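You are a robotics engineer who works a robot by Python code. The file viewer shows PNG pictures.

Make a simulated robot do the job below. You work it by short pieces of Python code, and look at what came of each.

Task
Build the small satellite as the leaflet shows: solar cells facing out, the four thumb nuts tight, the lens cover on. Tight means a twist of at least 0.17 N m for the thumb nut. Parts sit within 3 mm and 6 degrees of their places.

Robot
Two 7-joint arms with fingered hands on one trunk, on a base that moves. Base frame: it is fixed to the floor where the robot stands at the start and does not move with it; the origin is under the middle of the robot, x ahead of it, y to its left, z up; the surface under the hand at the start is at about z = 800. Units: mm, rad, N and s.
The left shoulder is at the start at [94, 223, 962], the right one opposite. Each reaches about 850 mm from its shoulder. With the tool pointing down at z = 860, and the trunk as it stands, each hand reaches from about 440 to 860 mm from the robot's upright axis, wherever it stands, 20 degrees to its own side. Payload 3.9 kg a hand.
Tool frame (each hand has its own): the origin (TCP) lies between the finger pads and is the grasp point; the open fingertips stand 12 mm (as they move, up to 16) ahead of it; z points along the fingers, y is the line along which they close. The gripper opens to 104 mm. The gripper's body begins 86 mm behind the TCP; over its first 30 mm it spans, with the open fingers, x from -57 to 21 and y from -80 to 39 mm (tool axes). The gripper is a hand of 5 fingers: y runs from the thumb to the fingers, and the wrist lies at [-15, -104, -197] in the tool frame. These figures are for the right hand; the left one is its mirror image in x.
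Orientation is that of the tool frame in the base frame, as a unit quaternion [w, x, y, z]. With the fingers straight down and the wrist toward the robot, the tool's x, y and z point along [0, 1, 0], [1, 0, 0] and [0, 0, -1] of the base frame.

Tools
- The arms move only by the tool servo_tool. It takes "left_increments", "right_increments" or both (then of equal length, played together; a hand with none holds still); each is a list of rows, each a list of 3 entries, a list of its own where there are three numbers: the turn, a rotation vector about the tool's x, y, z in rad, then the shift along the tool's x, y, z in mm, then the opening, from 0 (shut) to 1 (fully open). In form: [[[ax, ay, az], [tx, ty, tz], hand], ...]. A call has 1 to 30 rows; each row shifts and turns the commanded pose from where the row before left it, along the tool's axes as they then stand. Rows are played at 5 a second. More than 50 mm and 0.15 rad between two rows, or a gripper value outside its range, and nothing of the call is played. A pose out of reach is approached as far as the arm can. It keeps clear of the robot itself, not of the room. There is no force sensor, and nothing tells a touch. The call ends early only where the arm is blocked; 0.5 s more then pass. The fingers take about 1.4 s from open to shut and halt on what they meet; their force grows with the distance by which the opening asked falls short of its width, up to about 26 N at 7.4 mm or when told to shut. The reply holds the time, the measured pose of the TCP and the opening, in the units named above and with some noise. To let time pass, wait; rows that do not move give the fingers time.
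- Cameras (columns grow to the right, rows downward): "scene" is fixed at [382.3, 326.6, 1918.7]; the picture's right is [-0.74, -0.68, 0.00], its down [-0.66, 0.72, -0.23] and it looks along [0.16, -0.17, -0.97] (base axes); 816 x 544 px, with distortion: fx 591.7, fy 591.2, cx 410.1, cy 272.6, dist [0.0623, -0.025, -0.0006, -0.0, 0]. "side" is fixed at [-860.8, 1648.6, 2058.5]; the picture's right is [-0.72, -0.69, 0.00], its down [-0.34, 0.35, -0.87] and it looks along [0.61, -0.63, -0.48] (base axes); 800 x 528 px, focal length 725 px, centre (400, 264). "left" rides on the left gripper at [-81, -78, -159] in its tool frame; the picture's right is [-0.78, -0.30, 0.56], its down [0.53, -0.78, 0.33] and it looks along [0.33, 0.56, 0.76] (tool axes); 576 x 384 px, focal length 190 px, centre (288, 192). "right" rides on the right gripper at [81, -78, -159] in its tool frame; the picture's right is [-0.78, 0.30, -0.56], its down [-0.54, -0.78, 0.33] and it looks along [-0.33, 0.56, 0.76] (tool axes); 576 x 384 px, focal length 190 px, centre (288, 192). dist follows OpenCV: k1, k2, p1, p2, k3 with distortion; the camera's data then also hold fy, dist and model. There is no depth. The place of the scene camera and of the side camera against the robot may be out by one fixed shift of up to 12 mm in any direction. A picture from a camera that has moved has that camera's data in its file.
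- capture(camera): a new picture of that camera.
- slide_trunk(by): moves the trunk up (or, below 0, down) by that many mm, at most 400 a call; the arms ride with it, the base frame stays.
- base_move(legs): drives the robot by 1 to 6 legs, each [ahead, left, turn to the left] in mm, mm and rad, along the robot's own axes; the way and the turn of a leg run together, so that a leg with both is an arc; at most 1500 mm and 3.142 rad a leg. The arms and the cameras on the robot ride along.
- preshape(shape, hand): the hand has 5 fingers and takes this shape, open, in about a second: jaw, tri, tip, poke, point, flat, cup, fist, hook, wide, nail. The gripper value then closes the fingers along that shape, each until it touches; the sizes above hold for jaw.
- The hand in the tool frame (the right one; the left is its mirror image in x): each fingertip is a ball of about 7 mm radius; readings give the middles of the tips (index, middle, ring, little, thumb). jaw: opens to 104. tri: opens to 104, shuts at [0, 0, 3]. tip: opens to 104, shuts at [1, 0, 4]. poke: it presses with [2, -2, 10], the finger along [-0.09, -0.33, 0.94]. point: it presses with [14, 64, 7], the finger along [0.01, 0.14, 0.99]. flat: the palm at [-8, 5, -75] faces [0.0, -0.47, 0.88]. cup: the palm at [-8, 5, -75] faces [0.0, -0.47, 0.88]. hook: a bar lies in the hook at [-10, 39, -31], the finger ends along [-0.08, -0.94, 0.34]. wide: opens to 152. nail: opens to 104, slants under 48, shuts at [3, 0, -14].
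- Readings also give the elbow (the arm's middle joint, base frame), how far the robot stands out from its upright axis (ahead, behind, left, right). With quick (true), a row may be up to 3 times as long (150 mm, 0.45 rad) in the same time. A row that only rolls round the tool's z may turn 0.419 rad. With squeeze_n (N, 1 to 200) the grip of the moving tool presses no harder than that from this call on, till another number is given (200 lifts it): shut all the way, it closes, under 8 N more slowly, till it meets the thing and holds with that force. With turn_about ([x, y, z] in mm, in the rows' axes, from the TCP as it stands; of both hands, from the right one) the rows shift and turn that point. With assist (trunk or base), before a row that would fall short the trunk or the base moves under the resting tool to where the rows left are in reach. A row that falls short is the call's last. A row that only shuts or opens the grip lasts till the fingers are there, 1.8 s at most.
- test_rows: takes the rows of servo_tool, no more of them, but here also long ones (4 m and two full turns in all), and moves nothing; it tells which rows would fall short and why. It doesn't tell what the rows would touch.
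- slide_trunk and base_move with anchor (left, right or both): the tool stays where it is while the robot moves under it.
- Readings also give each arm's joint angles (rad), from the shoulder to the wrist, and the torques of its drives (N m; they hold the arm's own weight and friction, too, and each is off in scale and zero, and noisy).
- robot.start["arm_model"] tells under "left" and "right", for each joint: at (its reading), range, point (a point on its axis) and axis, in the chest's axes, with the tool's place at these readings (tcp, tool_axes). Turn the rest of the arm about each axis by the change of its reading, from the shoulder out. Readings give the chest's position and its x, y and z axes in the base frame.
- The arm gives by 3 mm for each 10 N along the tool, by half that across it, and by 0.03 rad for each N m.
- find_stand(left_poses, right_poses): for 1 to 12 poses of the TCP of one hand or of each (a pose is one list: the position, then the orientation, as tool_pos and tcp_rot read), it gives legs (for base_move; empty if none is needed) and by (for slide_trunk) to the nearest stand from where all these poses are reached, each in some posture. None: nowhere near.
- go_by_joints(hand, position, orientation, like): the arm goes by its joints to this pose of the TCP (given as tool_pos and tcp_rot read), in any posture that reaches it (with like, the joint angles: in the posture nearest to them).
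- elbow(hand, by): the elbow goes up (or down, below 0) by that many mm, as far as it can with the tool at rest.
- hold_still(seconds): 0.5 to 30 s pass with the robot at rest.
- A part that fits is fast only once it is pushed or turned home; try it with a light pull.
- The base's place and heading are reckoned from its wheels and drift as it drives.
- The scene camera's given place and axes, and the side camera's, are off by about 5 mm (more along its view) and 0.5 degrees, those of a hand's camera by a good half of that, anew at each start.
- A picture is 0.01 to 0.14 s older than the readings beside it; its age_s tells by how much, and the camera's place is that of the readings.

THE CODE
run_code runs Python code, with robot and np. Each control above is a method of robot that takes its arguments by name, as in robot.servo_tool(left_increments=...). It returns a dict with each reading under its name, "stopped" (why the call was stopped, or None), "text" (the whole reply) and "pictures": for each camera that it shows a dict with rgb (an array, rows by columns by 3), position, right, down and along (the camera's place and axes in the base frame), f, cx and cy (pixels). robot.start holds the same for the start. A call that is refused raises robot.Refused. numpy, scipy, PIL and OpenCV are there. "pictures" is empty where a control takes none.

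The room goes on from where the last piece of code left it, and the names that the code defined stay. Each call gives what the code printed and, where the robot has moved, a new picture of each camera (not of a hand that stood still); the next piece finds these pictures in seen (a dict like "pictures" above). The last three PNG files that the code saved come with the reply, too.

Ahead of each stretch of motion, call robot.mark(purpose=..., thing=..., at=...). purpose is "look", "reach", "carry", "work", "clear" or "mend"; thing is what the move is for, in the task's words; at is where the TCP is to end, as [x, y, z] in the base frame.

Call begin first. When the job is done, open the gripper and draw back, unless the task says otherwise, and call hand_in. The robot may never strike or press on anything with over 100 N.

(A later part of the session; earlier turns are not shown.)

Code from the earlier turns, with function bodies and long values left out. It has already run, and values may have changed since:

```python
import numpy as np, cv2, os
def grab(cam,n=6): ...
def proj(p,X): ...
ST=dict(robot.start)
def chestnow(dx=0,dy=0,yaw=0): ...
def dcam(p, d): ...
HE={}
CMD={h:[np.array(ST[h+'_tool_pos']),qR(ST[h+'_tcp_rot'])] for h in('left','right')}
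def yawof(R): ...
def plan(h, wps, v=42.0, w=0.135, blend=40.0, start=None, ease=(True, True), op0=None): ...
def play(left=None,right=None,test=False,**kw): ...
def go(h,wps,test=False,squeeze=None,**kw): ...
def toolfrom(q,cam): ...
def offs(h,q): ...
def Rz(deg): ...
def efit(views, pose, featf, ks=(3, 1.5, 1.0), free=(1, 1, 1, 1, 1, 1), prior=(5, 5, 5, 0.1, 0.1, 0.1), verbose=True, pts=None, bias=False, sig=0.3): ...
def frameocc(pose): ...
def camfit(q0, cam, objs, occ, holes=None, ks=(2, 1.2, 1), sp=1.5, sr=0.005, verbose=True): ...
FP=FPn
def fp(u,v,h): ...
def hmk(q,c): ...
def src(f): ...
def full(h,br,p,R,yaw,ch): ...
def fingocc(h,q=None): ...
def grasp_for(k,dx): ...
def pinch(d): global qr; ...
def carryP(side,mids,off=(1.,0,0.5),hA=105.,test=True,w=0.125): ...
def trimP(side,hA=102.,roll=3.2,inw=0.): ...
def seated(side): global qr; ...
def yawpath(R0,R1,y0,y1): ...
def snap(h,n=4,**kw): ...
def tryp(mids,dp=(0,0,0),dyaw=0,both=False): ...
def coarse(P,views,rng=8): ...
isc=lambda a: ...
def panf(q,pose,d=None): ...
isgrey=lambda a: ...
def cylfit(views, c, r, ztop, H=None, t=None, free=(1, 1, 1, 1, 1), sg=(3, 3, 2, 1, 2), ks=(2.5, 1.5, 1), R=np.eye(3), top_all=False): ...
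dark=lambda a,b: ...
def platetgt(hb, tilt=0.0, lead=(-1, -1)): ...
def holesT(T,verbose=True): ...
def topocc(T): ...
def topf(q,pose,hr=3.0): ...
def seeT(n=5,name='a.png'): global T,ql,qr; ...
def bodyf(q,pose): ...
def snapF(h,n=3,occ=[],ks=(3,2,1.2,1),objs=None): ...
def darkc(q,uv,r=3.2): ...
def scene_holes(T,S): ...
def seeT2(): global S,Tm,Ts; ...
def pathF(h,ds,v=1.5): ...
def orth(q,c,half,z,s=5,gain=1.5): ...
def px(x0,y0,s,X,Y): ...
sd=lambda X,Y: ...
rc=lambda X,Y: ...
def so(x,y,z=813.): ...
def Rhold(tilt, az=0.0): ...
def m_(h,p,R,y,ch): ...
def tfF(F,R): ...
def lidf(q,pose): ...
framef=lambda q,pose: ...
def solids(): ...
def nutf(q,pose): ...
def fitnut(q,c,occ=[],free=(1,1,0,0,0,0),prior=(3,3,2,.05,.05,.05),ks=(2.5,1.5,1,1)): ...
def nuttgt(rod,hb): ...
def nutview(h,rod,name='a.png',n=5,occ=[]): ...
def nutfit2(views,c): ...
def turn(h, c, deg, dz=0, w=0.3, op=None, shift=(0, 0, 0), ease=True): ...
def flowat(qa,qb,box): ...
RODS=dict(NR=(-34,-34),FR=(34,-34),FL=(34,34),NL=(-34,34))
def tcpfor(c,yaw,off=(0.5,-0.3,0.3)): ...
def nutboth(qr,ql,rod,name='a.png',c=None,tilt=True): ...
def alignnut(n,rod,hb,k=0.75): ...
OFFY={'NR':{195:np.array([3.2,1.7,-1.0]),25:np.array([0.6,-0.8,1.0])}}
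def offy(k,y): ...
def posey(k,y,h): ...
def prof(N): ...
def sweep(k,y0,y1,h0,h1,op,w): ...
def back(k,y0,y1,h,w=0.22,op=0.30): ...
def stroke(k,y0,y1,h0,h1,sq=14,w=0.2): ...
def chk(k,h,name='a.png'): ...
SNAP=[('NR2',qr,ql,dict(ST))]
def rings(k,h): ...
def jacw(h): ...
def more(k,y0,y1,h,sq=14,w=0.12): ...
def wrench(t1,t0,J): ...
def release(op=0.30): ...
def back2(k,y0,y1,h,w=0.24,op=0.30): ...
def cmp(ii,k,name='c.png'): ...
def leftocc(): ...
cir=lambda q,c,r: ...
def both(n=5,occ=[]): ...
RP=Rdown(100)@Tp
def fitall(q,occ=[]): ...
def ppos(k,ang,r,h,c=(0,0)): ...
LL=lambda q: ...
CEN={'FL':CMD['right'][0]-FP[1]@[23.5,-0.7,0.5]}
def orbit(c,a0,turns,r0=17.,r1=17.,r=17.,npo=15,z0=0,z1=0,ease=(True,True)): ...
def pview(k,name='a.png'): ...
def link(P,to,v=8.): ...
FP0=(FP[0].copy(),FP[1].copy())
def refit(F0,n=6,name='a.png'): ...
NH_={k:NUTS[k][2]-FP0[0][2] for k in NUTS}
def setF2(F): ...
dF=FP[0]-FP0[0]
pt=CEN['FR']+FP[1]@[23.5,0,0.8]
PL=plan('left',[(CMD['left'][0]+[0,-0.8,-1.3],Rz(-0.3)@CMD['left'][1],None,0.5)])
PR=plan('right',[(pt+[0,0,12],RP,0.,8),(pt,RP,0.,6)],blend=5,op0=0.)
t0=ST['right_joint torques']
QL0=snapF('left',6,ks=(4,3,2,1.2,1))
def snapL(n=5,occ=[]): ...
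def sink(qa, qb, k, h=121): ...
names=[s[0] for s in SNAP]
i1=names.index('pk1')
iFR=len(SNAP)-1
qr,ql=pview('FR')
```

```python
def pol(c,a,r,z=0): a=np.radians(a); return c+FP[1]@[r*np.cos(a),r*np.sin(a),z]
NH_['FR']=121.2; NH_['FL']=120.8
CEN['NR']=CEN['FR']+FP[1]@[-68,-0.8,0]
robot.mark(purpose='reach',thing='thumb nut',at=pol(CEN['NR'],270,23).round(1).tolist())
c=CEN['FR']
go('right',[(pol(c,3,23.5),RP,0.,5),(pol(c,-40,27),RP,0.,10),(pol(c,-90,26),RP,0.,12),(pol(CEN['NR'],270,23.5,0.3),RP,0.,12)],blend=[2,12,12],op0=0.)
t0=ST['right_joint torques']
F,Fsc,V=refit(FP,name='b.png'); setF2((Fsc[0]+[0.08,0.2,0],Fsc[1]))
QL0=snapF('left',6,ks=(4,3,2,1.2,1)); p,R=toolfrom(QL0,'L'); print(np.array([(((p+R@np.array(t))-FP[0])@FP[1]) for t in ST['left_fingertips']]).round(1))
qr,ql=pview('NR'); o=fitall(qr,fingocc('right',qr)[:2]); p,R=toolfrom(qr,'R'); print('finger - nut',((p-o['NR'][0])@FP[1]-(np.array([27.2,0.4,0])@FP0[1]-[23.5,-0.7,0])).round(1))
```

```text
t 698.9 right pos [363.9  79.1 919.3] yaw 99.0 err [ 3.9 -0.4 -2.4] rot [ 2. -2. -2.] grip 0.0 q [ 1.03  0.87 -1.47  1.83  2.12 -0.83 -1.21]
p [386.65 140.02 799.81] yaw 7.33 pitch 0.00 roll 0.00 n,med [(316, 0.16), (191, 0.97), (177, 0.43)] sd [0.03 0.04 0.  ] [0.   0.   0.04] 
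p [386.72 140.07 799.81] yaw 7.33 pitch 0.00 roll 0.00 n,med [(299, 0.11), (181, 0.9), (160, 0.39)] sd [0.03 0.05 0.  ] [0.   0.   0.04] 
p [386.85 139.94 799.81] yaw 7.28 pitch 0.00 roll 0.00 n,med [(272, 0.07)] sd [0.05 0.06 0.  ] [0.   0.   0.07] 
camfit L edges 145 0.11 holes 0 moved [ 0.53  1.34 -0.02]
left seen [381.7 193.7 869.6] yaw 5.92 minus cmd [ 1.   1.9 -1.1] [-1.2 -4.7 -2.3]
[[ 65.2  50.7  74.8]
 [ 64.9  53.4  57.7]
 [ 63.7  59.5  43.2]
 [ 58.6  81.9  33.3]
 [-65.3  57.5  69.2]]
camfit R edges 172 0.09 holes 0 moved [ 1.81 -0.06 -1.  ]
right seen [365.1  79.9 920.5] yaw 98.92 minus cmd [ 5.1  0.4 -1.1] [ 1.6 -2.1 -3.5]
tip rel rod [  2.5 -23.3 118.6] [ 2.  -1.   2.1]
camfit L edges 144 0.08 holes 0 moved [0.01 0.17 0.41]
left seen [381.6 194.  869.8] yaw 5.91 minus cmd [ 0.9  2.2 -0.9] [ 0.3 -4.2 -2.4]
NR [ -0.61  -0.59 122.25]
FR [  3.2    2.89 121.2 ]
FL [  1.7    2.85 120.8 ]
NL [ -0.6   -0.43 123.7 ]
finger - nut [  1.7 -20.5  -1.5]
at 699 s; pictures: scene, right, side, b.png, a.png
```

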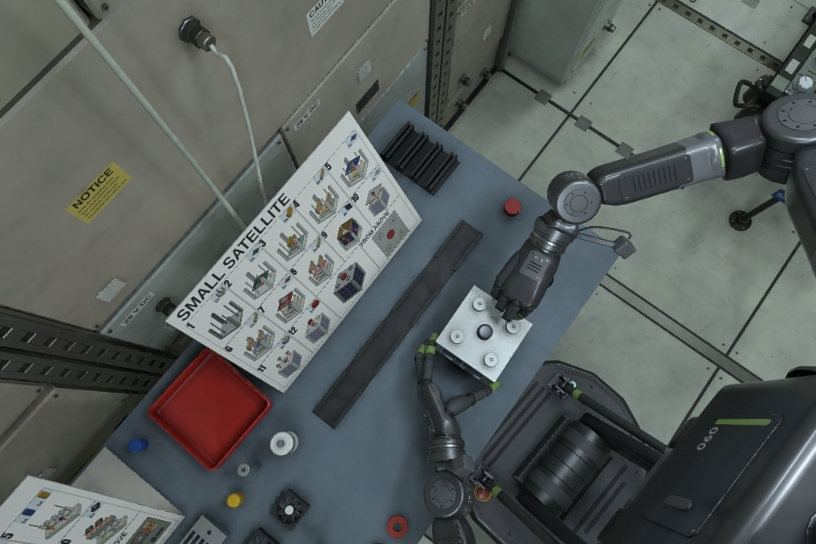

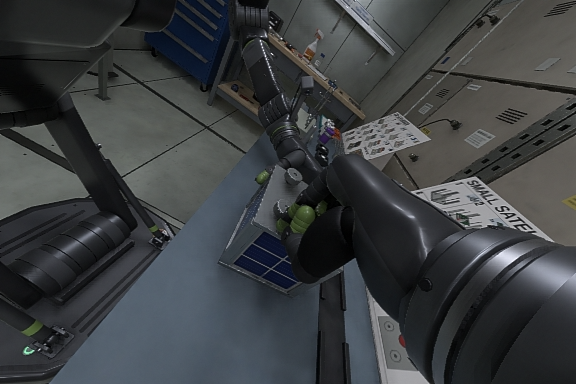

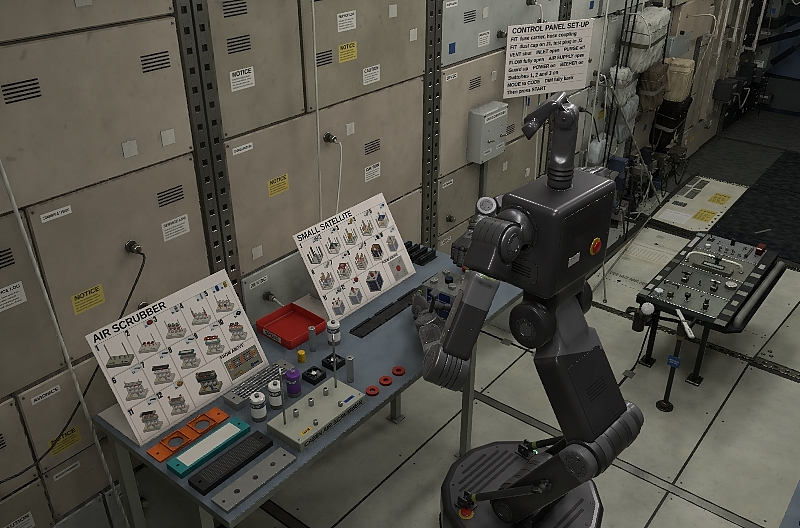

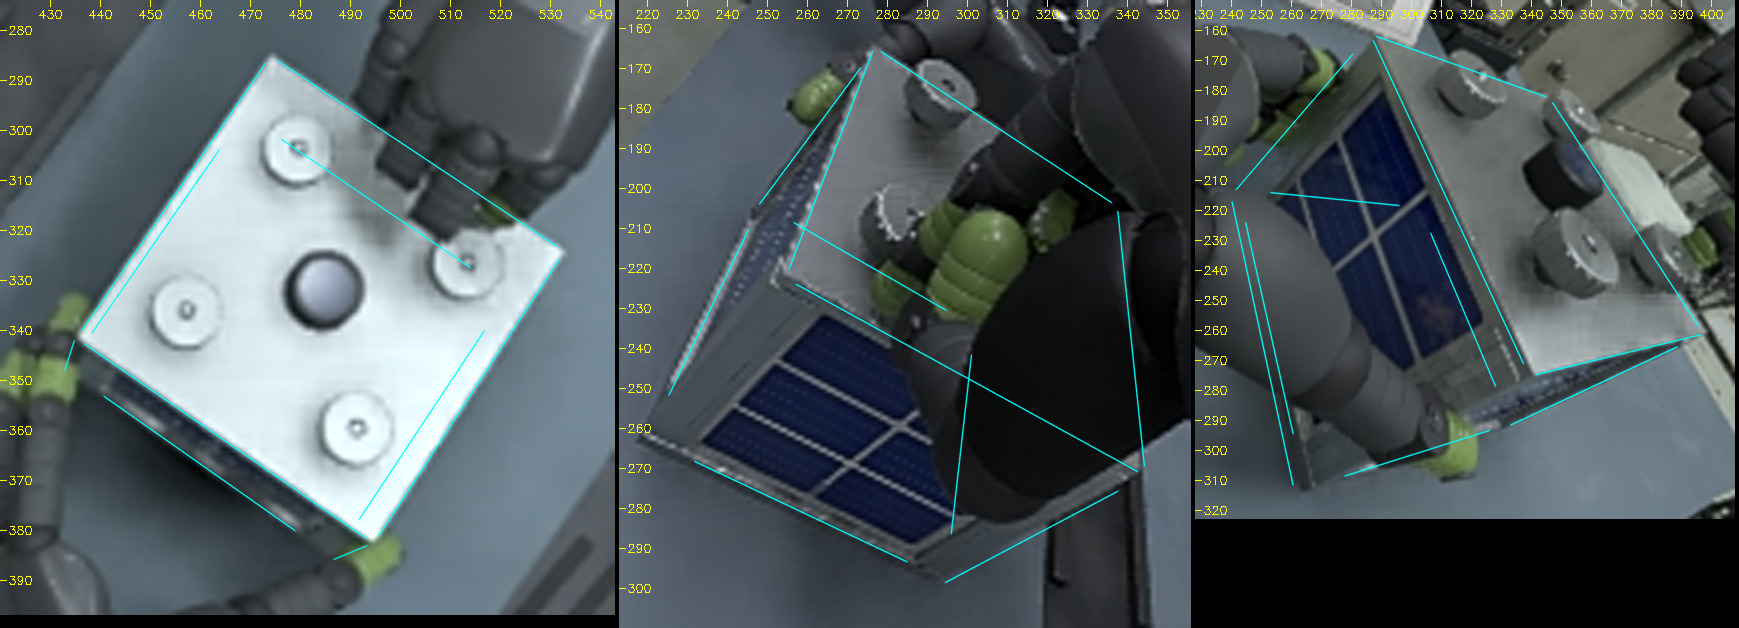

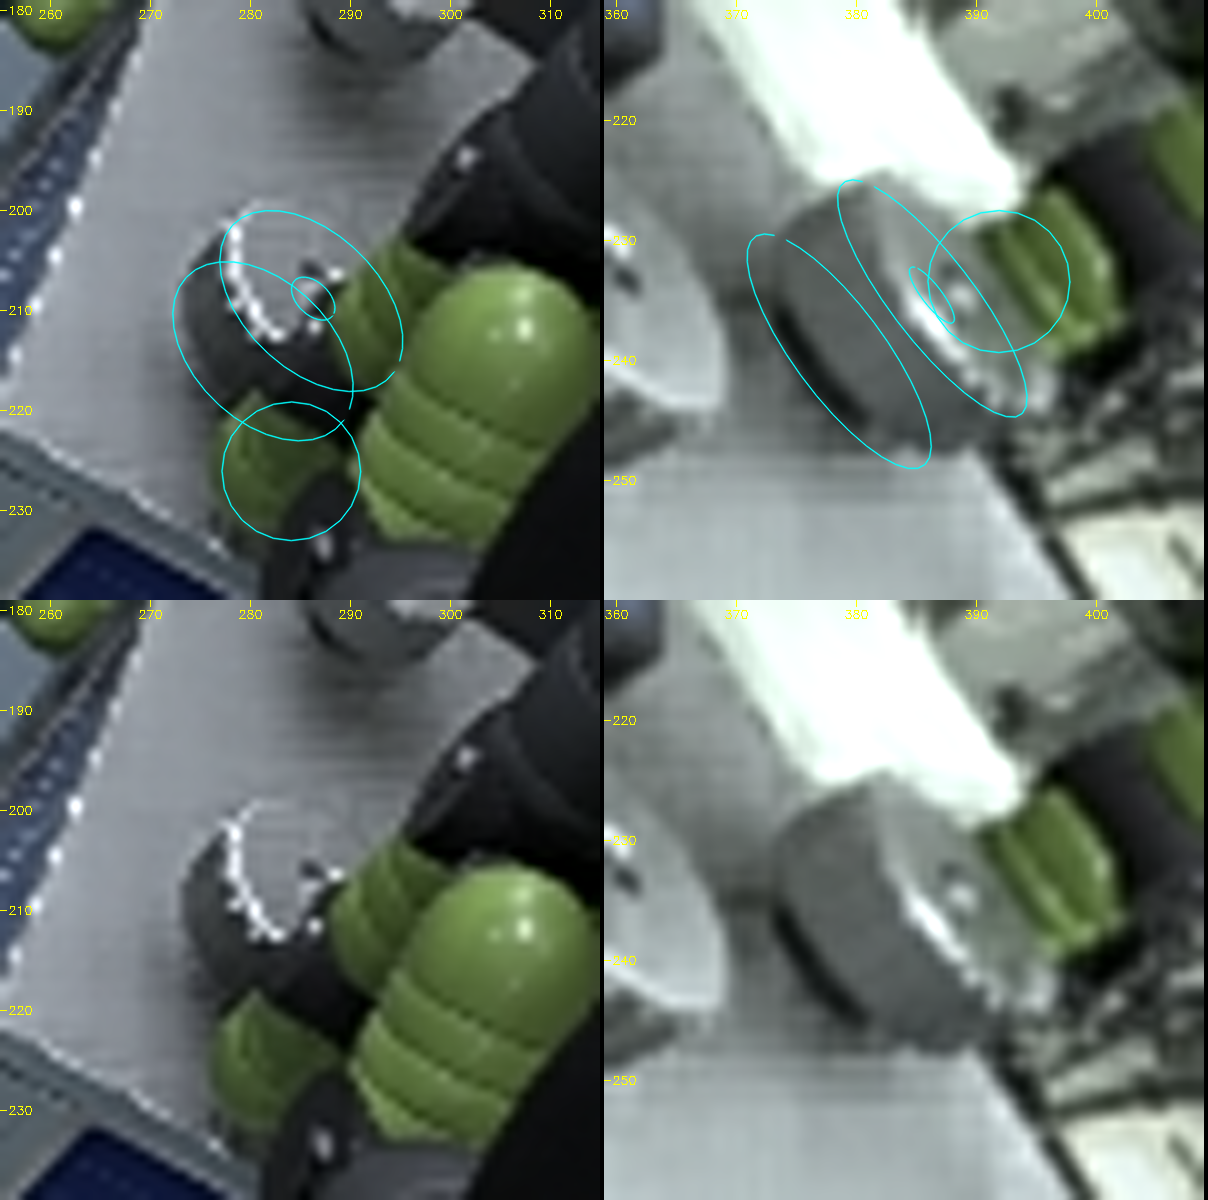

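```python
def reseat(v=50.3,az=1.6,off=(0.7,1.2,-1.6)):
    Rn=Rhold(15,az); pn=fp(0.4,v,69.3)-np.array(off); p0,R0=CMD['left']; print('shift',((pn-p0)@FP[1]).round(1),'turn %.1f'%(yawof(Rn)-yawof(R0)))
    robot.mark(purpose='mend',thing='satellite frame, to steady it',at=pn.round(1).tolist())
    P=[(p0,R0,0.86)]+plan('left',[(pn,Rn,0.86,2)],op0=0.86,w=0.03)+[(pn,Rn,0.)]
    play(left=P,squeeze_n=26)
def relocate():
    global QL0
    qs=dcam(grab('scene',6),HE['S']); F=efit([(qs,frameocc(FP))],FP,framef,ks=(3,2,1.5,1),free=(1,1,0,0,0,1),prior=(3,3,3,.05,.05,.05)); setF2((F[0]+[0.08,0.2,0],F[1]))
    QL0=snapF('left',6,ks=(4,3,2,1.2,1)); p,R=toolfrom(QL0,'L'); print(np.array([(((p+R@np.array(t))-FP[0])@FP[1]) for t in ST['left_fingertips']]).round(1).tolist(),ST['left_joint torques'])
reseat(); relocate()
qr,ql=pview('NR'); o=fitall(qr,fingocc('right',qr)[:2]); p,R=toolfrom(qr,'R')
FOFF=np.array([27.2,0.4,0])-FP0[1]@[23.5,-0.7,0]
def fing(k): p,R=toolfrom(qr,'R'); d=((p-FOFF)-fp(RODS[k][0]-0.7,RODS[k][1]-0.3,122.3))@FP[1]; print('finger - nut',d.round(1)); return d
d=fing('NR')
```

```text
shift [-0.8 -2.9 -0. ] turn 2.8
t 702.6 left pos [380.3 189.5 869.5] yaw 8.3 err [ 0.1  0.6 -1.2] rot [  3.  -8. -10.] grip 115.7 q [-0.14  0.63 -0.66  1.87  2.3  -0.03 -0.51]
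p [386.85 140.08 799.81] yaw 7.21 pitch 0.00 roll 0.00 n,med [(281, 0.06)] sd [0.05 0.06 0.  ] [0.   0.   0.06] 
camfit L edges 137 0.1 holes 0 moved [ 1.3   1.8  -0.33]
left seen [380.7 191.1 868.7] yaw 8.42 minus cmd [ 0.5  2.3 -2. ] [ 3.  -6.8 -8.1]
[[65.0, 52.1, 75.3], [64.4, 54.3, 58.4], [63.2, 61.1, 42.7], [57.1, 82.2, 32.1], [-65.8, 51.6, 69.2]] [3.4, 2.21, 2.44, 7.35, 0.15, -0.74, 0.08]
camfit R edges 165 0.09 holes 0 moved [ 1.65  0.26 -0.19]
right seen [365.2  80.8 920.4] yaw 98.90 minus cmd [ 5.2  1.3 -1.2] [ 1.8 -2.9 -4.1]
tip rel rod [  2.8 -22.6 118.5] [ 2.  -1.   2.1]
camfit L edges 143 0.11 holes 0 moved [0.07 0.23 0.22]
left seen [380.7 191.4 868.8] yaw 8.39 minus cmd [ 0.4  2.5 -1.9] [ 3.2 -6.3 -8.7]
NR [ -0.56  -1.11 122.25]
FR [  3.35   3.45 121.2 ]
FL [  1.74   3.53 120.8 ]
NL [ -0.42   0.26 123.7 ]
finger - nut [  2.1 -20.   -1.7]
at 703 s; pictures: scene, left, side, a.png
```

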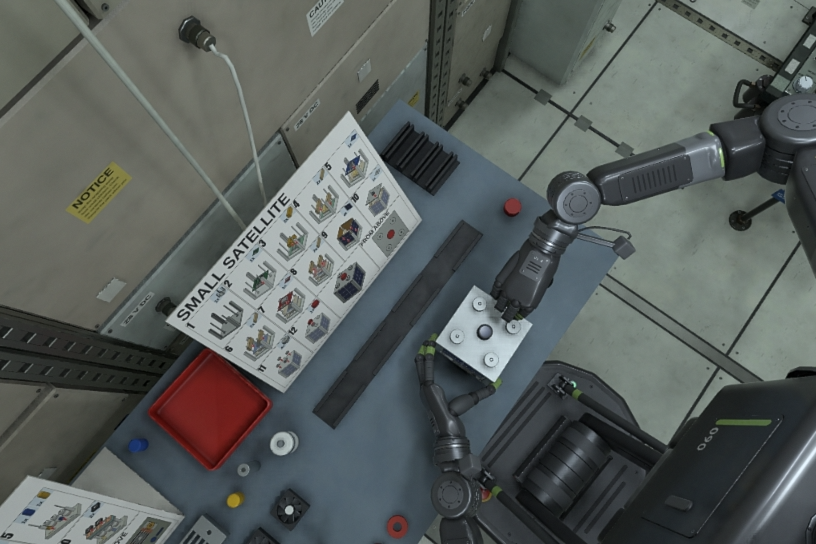

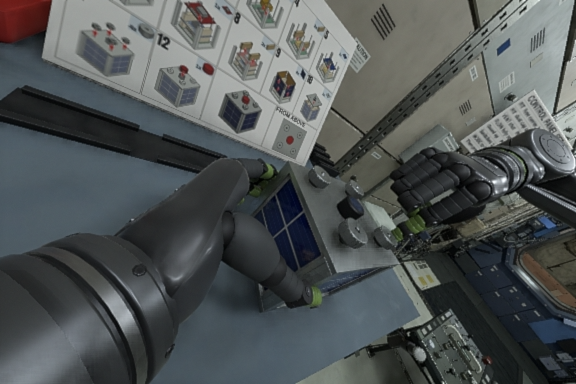

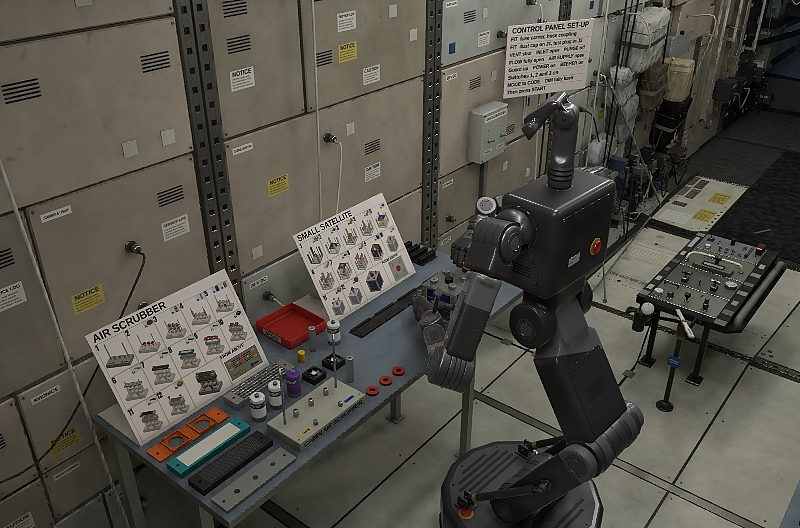

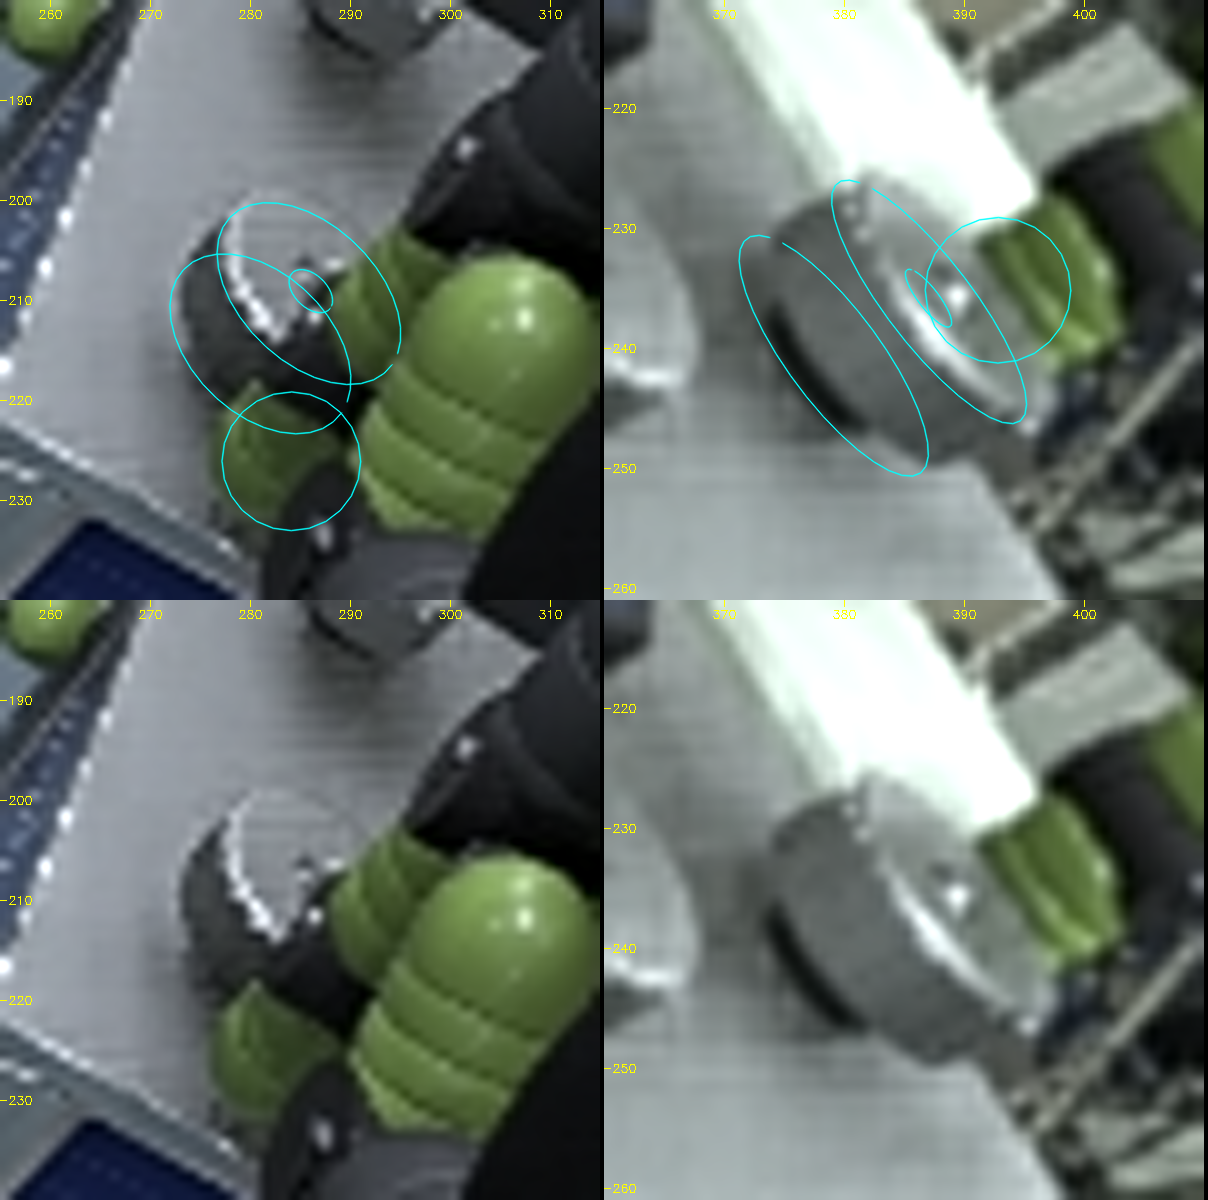

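```python
CEN['NR']=CMD['right'][0]-FP[1]@[2.0,-20.2,-0.7]; iNR=len(SNAP)-1
CEN['NL']=CEN['NR']+FP[1]@[0,68,0]; c=CEN['NR']
robot.mark(purpose='work',thing='thumb nut',at=c.round(1).tolist())
P=orbit(c,275,1.25,r0=20.3,r=14.8,r1=14.8,z0=-0.7)
P+=plan('right',[(pol(c,188,23.5),RP,0.,5),(pol(CEN['NL'],180,24,0.3),RP,0.,14)],blend=3,op0=0.,start=(P[-1][0],RP)); print(len(P))
play(right=P); t0=ST['right_joint torques']
NH_['NR']=121.4; relocate()
qr,ql=pview('NL'); sink(SNAP[iNR][2],ql,'NR',122); d=fing('NL'); o=fitall(qr,fingocc('right',qr)[:2])
```

```text
28
t 708.6 right pos [325.9 163.5 921.1] yaw 99.0 err [ 2.8 -0.3 -1.6] rot [ 2. -2. -2.] grip 0.0 q [ 1.09  0.7  -1.6   1.93  1.9  -0.63 -0.9 ]
p [386.21 136.42 799.81] yaw 7.30 pitch 0.00 roll 0.00 n,med [(187, 0.06)] sd [0.07 0.06 0.  ] [0.   0.   0.08] 
camfit L edges 118 0.17 holes 0 moved [1.05 1.58 0.67]
left seen [380.  188.5 868.8] yaw 8.25 minus cmd [-0.3 -0.4 -1.9] [  0.6  -6.3 -11. ]
[[65.1, 52.8, 75.4], [64.5, 55.0, 58.4], [63.4, 61.7, 42.8], [57.3, 82.8, 32.1], [-66.3, 51.9, 68.4]] [4.57, 3.62, 4.79, 6.62, 0.24, 0.33, 0.17]
camfit R edges 150 0.09 holes 0 moved [ 1.1  -0.34  1.15]
right seen [326.6 163.2 922.1] yaw 98.89 minus cmd [ 3.5 -0.6 -0.6] [-2.9 -4.6 -4.5]
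tip rel rod [-24.    2.1 119.8] [1.8 1.3 3.2]
camfit L edges 110 0.11 holes 0 moved [0.39 0.87 0.34]
left seen [379.7 188.8 869.1] yaw 8.12 minus cmd [-0.6 -0.1 -1.6] [ -2.1  -2.7 -13.3]
NR sank 7.24 side [0.67 1.19] 0.42
finger - nut [-24.7   2.2  -0. ]
NR [ -0.05   1.3  121.4 ]
FR [  0.61   1.06 121.2 ]
FL [ -0.75   0.82 120.8 ]
NL [  1.24  -0.13 123.7 ]
at 709 s; pictures: scene, right, side, a.png
```

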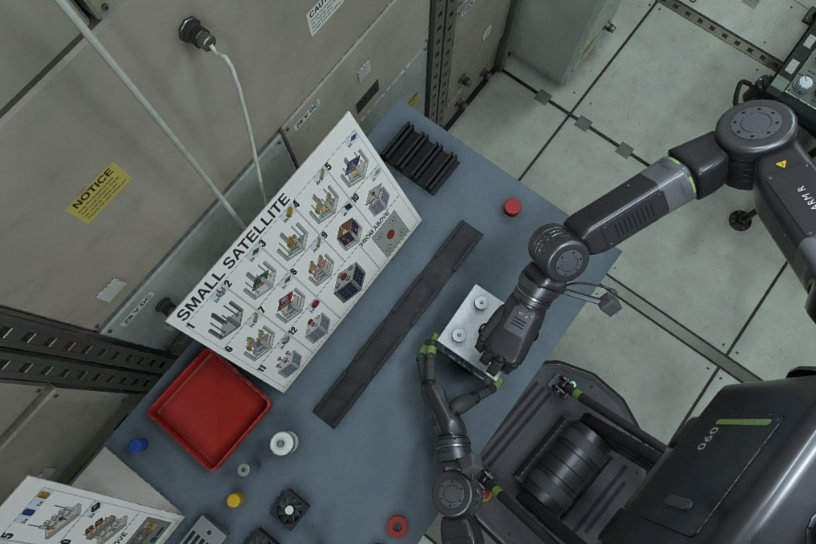

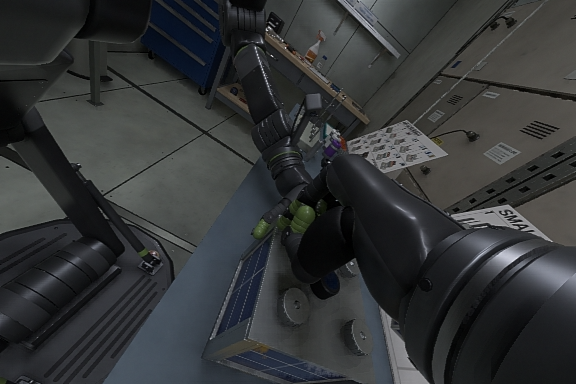

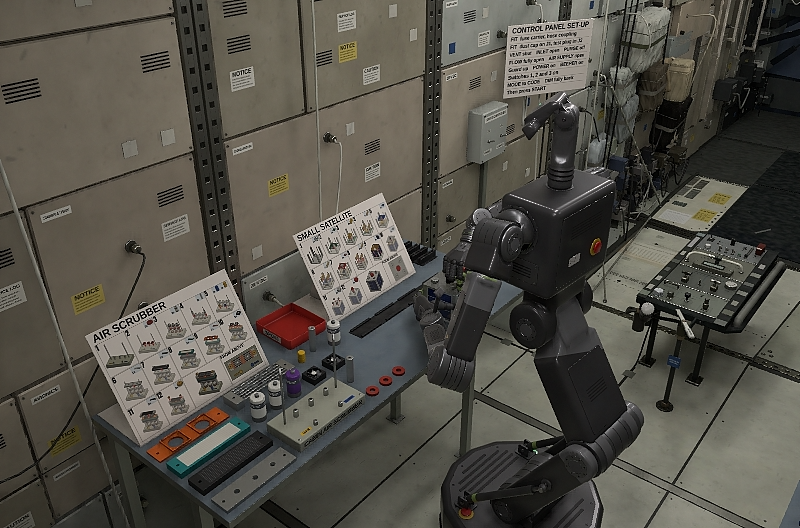

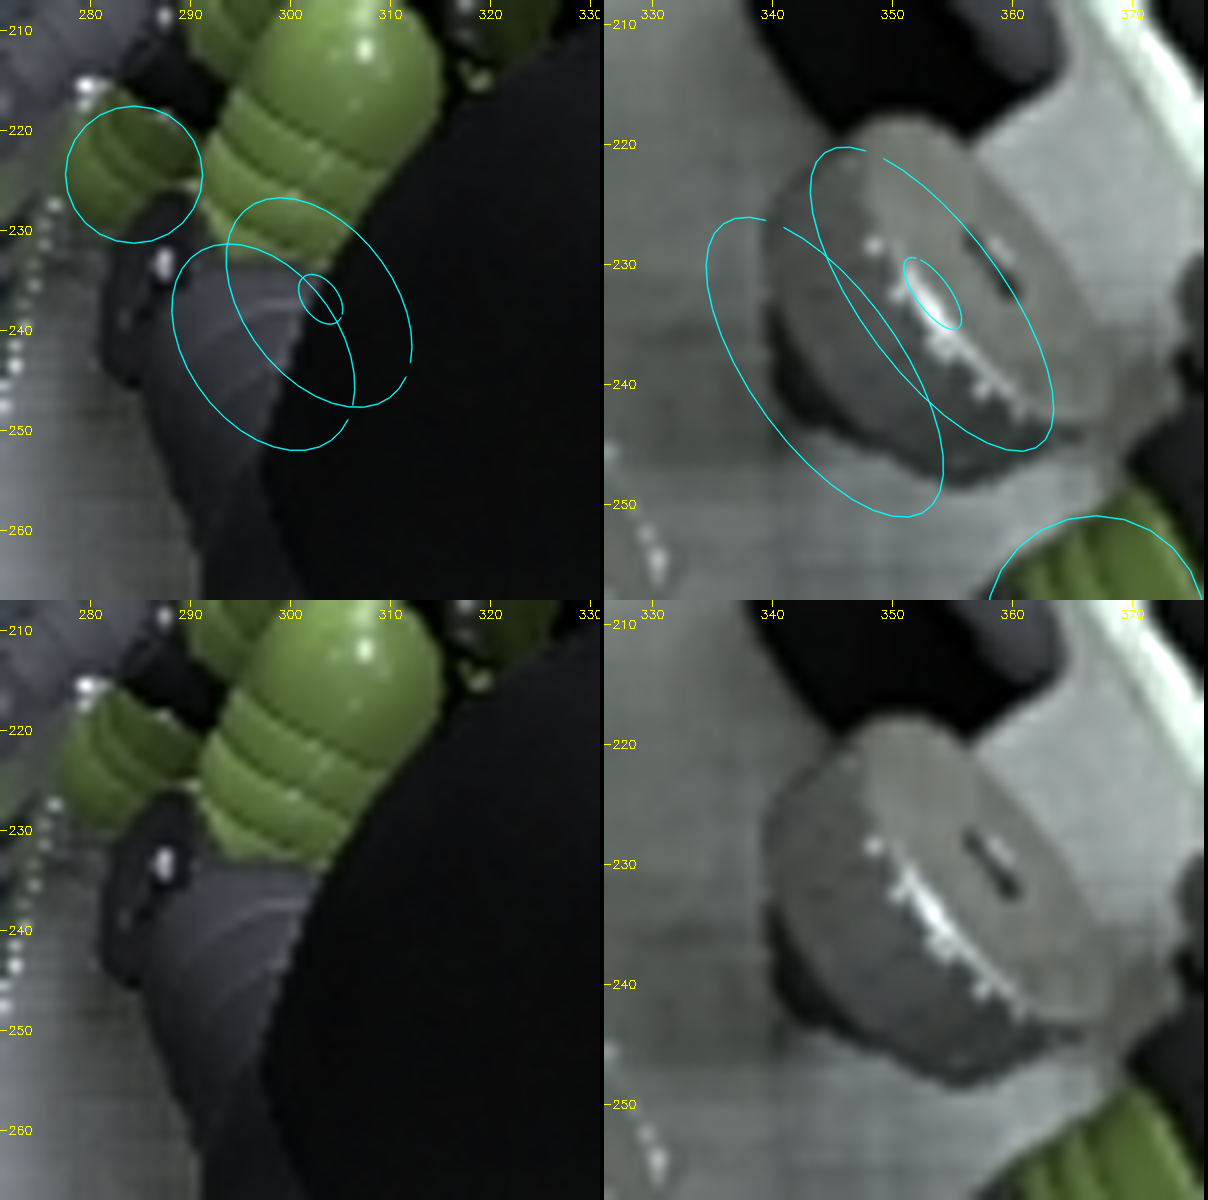

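```python
CEN['NL']=CMD['right'][0]-FP[1]@np.array([-24.7,2.2,0.5]); print(CEN['NL'], SNAP[-1][0], len(SNAP))
iNL=len(SNAP)-1
robot.mark(purpose='work',thing='near-left thumb nut',at=pol(CEN['NL'],175,14.8).round(1).tolist())
play(right=orbit(CEN['NL'],175,2.0,r0=24.8,r=14.8,r1=14.8,z0=0.5))
print(ST['right_joint torques'],t0)
qr,ql=pview('NL'); fing('NL'); s=sink(SNAP[iNL][2],ql,'NL',123)
```

```text
[347.88536235 164.71988611 922.15321451] NL 28
t 715.0 right pos [334.6 162.1 920.4] yaw 99.1 err [ 1.5 -2.  -1.8] rot [-2. -0.  0.] grip 0.0 q [ 1.08  0.7  -1.58  1.9   1.92 -0.66 -0.93]
[11.52, 0.36, 10.17, 2.87, 0.29, 1.22, -0.04] [10.48, 1.42, 8.25, 3.47, 0.42, 0.48, 0.03]
camfit R edges 181 0.12 holes 0 moved [0.34 0.06 1.3 ]
right seen [335.4 162.3 920.7] yaw 98.88 minus cmd [ 2.3 -1.8 -1.4] [-6.5 -1.6 -3.5]
tip rel rod [-15.9  -6.2 118.9] [ 2.7 -4.5  0.8]
camfit L edges 150 0.14 holes 0 moved [0.01 0.23 0.57]
left seen [380.  189.1 869. ] yaw 8.27 minus cmd [-0.2  0.2 -1.7] [  3.4  -6.3 -10.8]
finger - nut [-16.    0.2  -1.4]
NL sank 0.88 side [0.12 0.19] 0.91
at 715 s; pictures: scene, right, side, a.png
```

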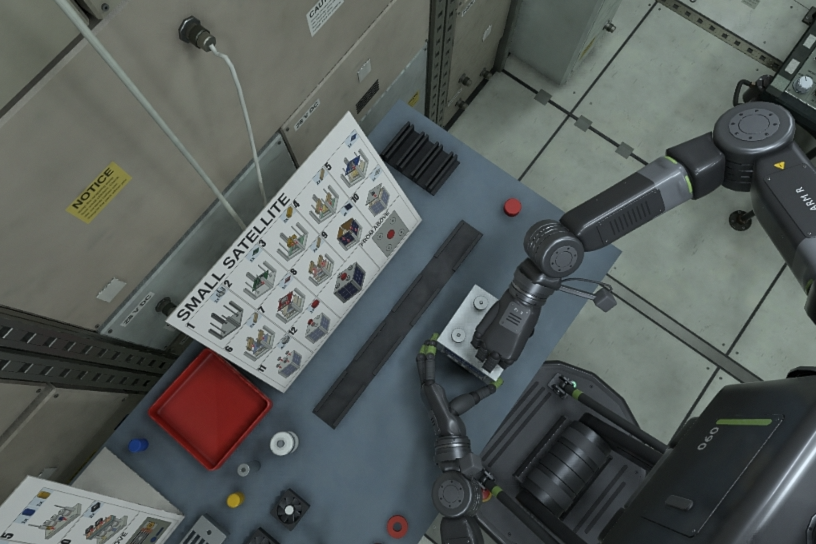

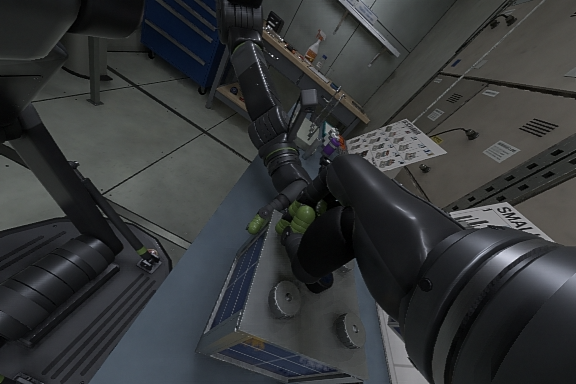

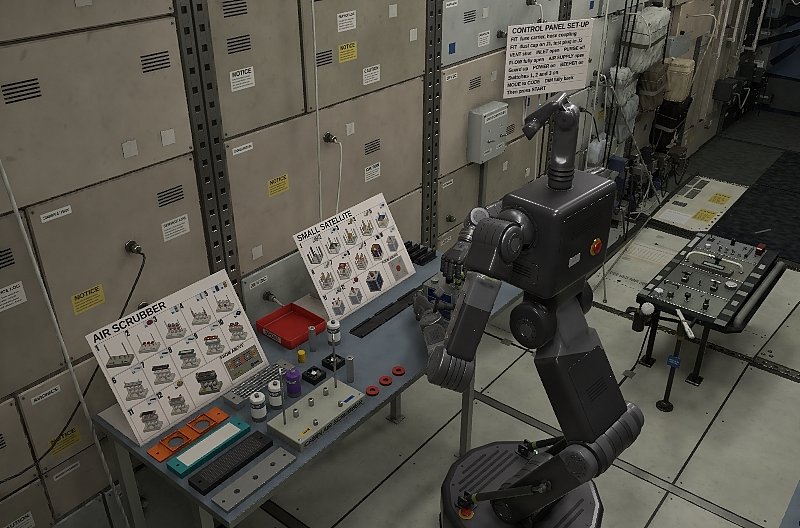

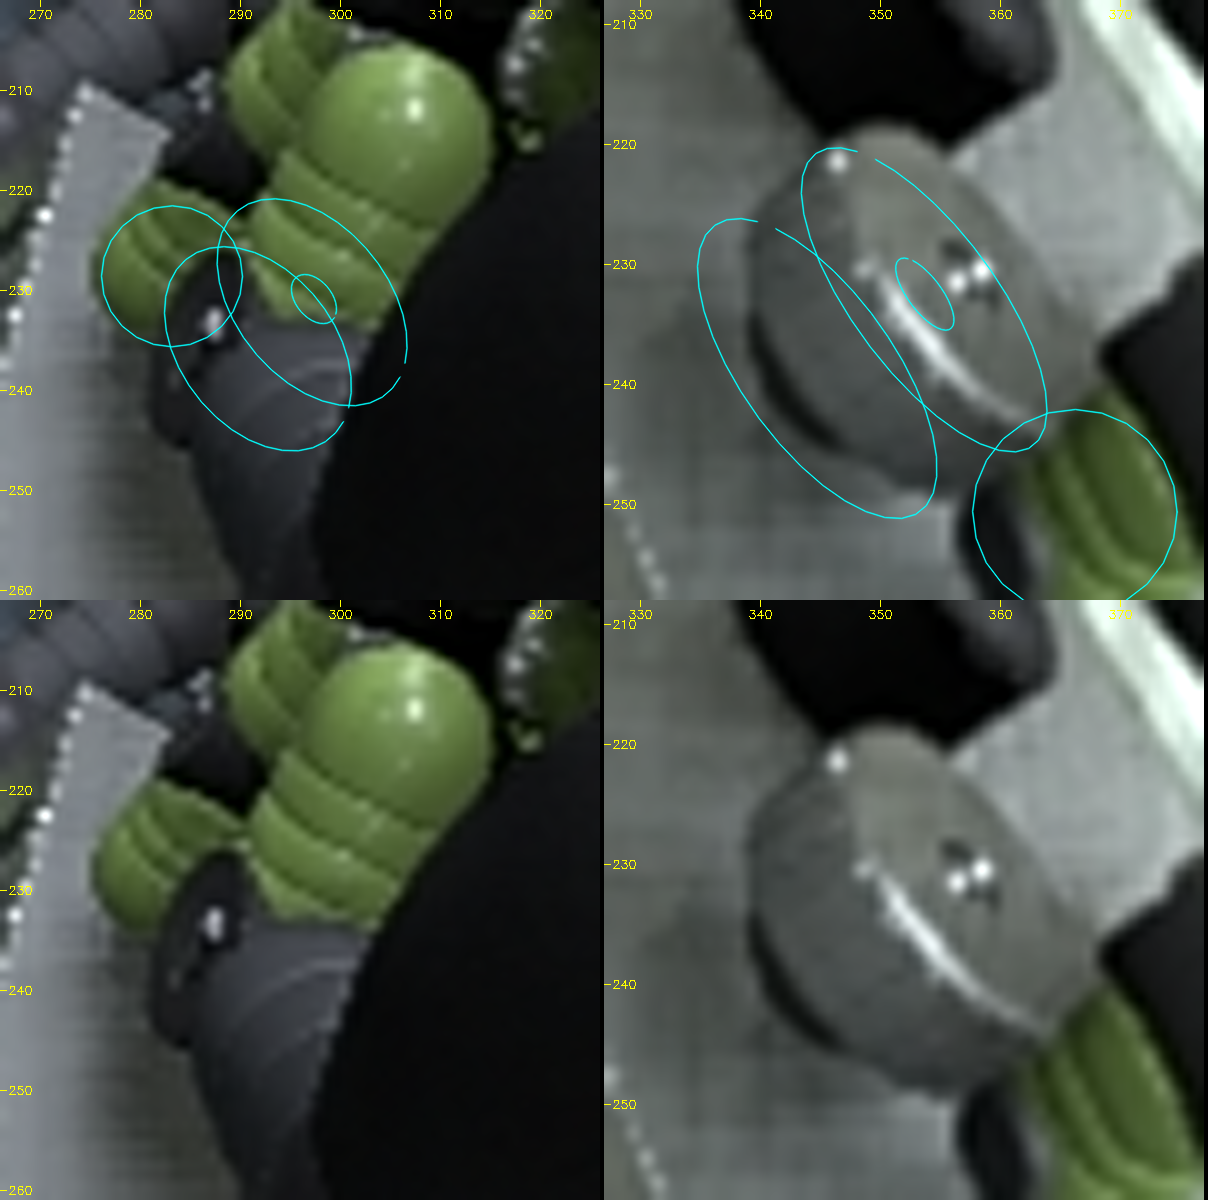

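```python
play(right=orbit(CEN['NL'],175,2.0,r0=14.8,r=14.8,r1=14.8))
print(ST['right_joint torques'],t0)
qr,ql=pview('NL'); fing('NL'); s=sink(SNAP[iNL][2],ql,'NL',123); s2=sink(SNAP[-2][2],ql,'NL',122.5)
p,R=toolfrom(ql,'L'); print(np.array([(((p+R@np.array(t))-FP[0])@FP[1]) for t in ST['left_fingertips']]).round(1).tolist())
```

```text
t 721.4 right pos [334.7 162.  920.2] yaw 99.1 err [ 1.6 -2.1 -2. ] rot [-2. -0.  0.] grip 0.0 q [ 1.08  0.7  -1.58  1.9   1.92 -0.66 -0.93]
[11.33, 0.88, 10.06, 2.99, 0.31, 1.25, -0.09] [10.48, 1.42, 8.25, 3.47, 0.42, 0.48, 0.03]
camfit R edges 182 0.12 holes 0 moved [-0.24  0.52  1.32]
right seen [335.2 162.5 920.6] yaw 98.75 minus cmd [ 2.1 -1.6 -1.5] [-6.6 -1.4 -5.8]
tip rel rod [-16.3  -2.  118.4] [ 2.7 -0.9  2.5]
camfit L edges 145 0.13 holes 0 moved [0.2  0.21 0.31]
left seen [380.1 188.9 868.8] yaw 8.23 minus cmd [-0.1  0.  -1.9] [  2.8  -6.3 -11.3]
finger - nut [-16.2   0.5  -1.5]
NL sank 1.75 side [0.02 0.03] 0.909
NL sank 0.77 side [-0.02 -0.03] 0.932
[[65.3, 53.2, 75.4], [64.7, 54.4, 58.5], [63.9, 61.9, 42.9], [57.5, 83.3, 32.3], [-65.5, 52.9, 68.9]]
at 721 s; pictures: scene, side, a.png
```

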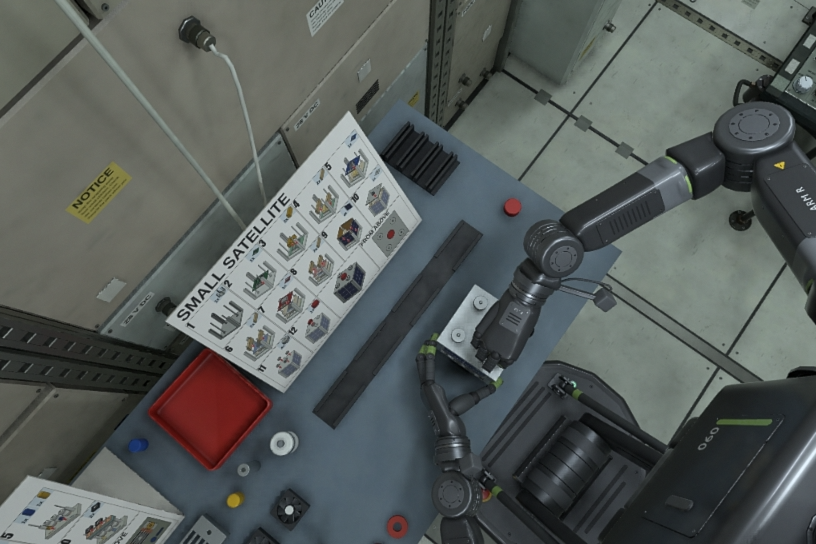

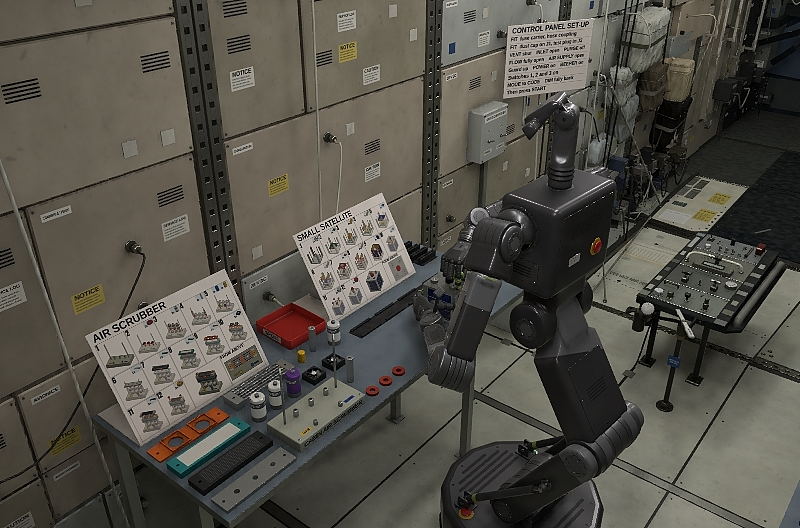

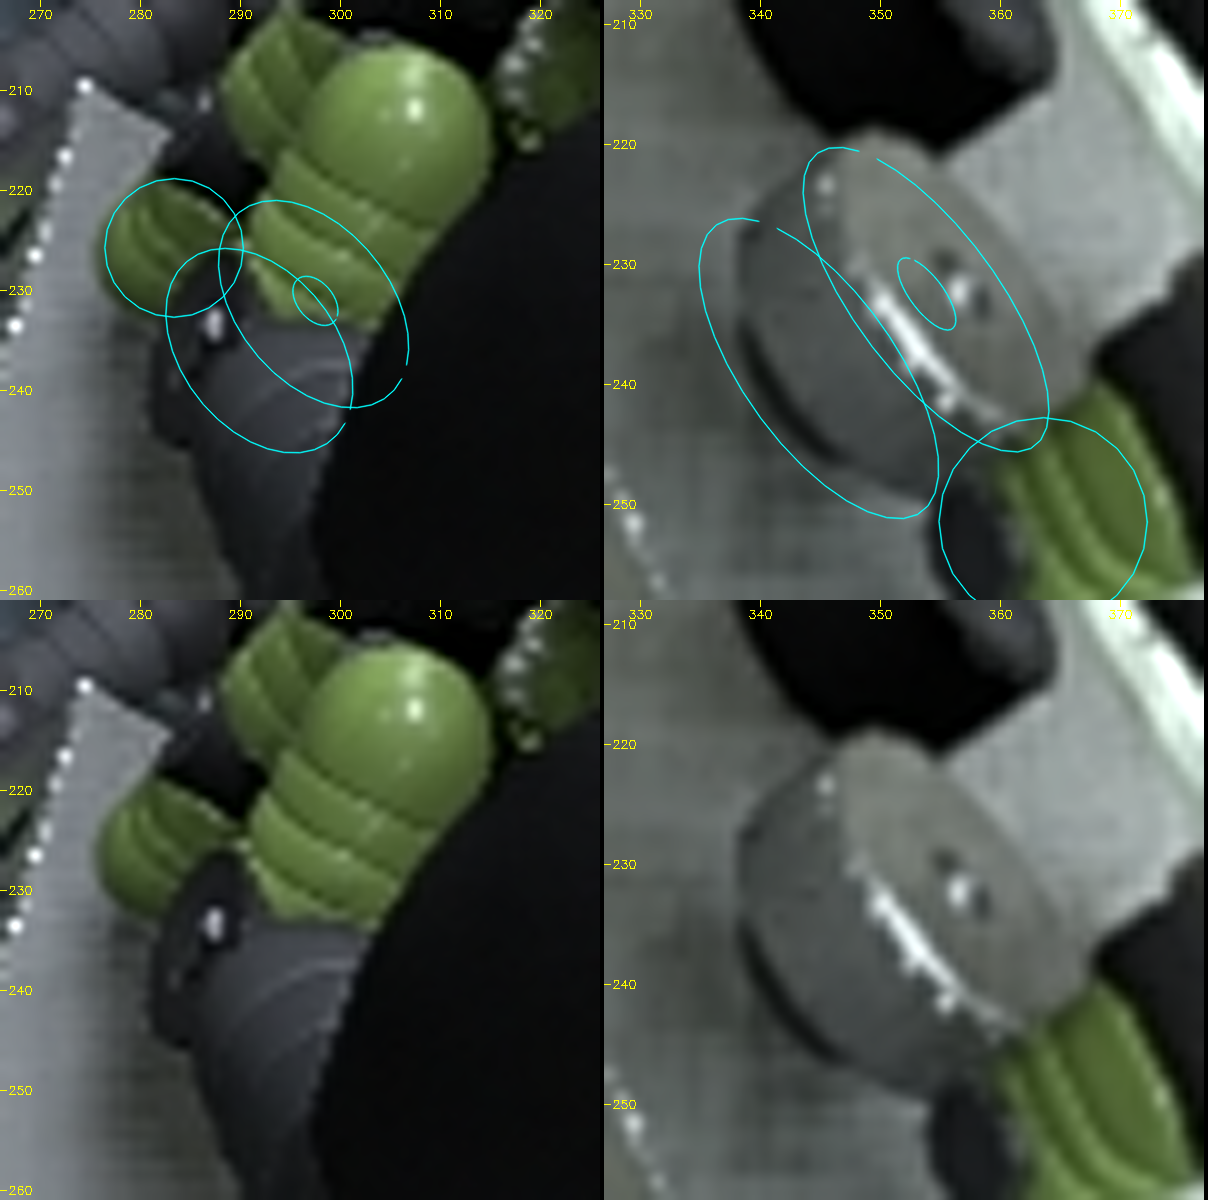

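```python
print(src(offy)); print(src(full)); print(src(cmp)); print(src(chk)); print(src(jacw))
OFFY['NL']={195:np.array([3.5,1.8,0.]),20:np.array([1.3,0.8,0.8])}
for k in ['NL','FL','FR','NR']:
    for y in (215,205,195,100,15,0,-10):
        p,R=posey(k,y,121.5)
        print(k,y,full('right','B',p,R,0,chestnow()) if False else '',end=' ')
    print()
```

```text
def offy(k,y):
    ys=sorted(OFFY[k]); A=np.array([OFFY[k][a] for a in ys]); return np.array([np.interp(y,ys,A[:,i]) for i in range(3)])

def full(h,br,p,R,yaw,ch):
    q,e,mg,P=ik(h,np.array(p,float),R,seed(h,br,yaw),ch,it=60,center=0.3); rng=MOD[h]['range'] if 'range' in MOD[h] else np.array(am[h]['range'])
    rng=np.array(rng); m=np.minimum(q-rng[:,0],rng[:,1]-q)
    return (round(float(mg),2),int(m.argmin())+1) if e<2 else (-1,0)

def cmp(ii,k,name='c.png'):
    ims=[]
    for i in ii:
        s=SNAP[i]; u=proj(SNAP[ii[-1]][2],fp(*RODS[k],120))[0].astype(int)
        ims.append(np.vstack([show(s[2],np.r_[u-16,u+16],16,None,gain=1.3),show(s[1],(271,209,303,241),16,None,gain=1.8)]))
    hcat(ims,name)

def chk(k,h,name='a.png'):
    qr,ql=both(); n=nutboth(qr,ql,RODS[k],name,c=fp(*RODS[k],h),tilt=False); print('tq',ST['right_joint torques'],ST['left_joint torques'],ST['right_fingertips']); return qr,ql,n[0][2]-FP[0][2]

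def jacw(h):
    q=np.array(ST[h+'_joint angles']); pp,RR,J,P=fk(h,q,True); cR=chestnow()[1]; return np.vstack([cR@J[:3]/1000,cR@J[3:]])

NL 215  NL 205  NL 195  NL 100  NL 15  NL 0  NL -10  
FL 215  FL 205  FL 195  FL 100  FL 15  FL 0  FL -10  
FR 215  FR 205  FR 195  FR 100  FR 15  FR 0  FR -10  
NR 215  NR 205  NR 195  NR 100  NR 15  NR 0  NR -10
at 721 s; pictures: none, as the robot has not moved
```

```python
ch=chestnow()
for k in ['NL','FL','FR','NR']:
    print(k,[(y,full('right','B',*posey(k,y,121.5),y,ch)) for y in (225,215,205,195,150,100,50,15,0,-10,-20)], full('right','B',*posey(k,200,160),200,ch))
```

```text
NL [(225, (0.22, 6)), (215, (0.25, 6)), (205, (0.28, 6)), (195, (0.32, 6)), (150, (0.59, 6)), (100, (0.55, 4)), (50, (0.29, 4)), (15, (0.28, 4)), (0, (0.25, 6)), (-10, (0.2, 6)), (-20, (0.18, 6))] (0.28, 6)
FL [(225, (0.14, 6)), (215, (0.15, 6)), (205, (0.18, 6)), (195, (0.22, 6)), (150, (0.5, 6)), (100, (0.81, 4)), (50, (0.5, 4)), (15, (0.47, 4)), (0, (0.37, 6)), (-10, (0.31, 6)), (-20, (0.26, 6))] (0.17, 6)
FR [(225, (0.17, 6)), (215, (0.18, 6)), (205, (0.2, 6)), (195, (0.23, 6)), (150, (0.47, 6)), (100, (0.77, 4)), (50, (0.45, 4)), (15, (0.37, 4)), (0, (0.4, 4)), (-10, (0.33, 6)), (-20, (0.27, 6))] (0.19, 6)
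NR [(225, (0.25, 6)), (215, (0.27, 6)), (205, (0.3, 6)), (195, (0.33, 6)), (150, (0.56, 6)), (100, (0.5, 4)), (50, (0.22, 4)), (15, (0.17, 4)), (0, (0.2, 4)), (-10, (0.19, 6)), (-20, (0.16, 6))] (0.29, 6)
at 721 s; pictures: none, as the robot has not moved
```

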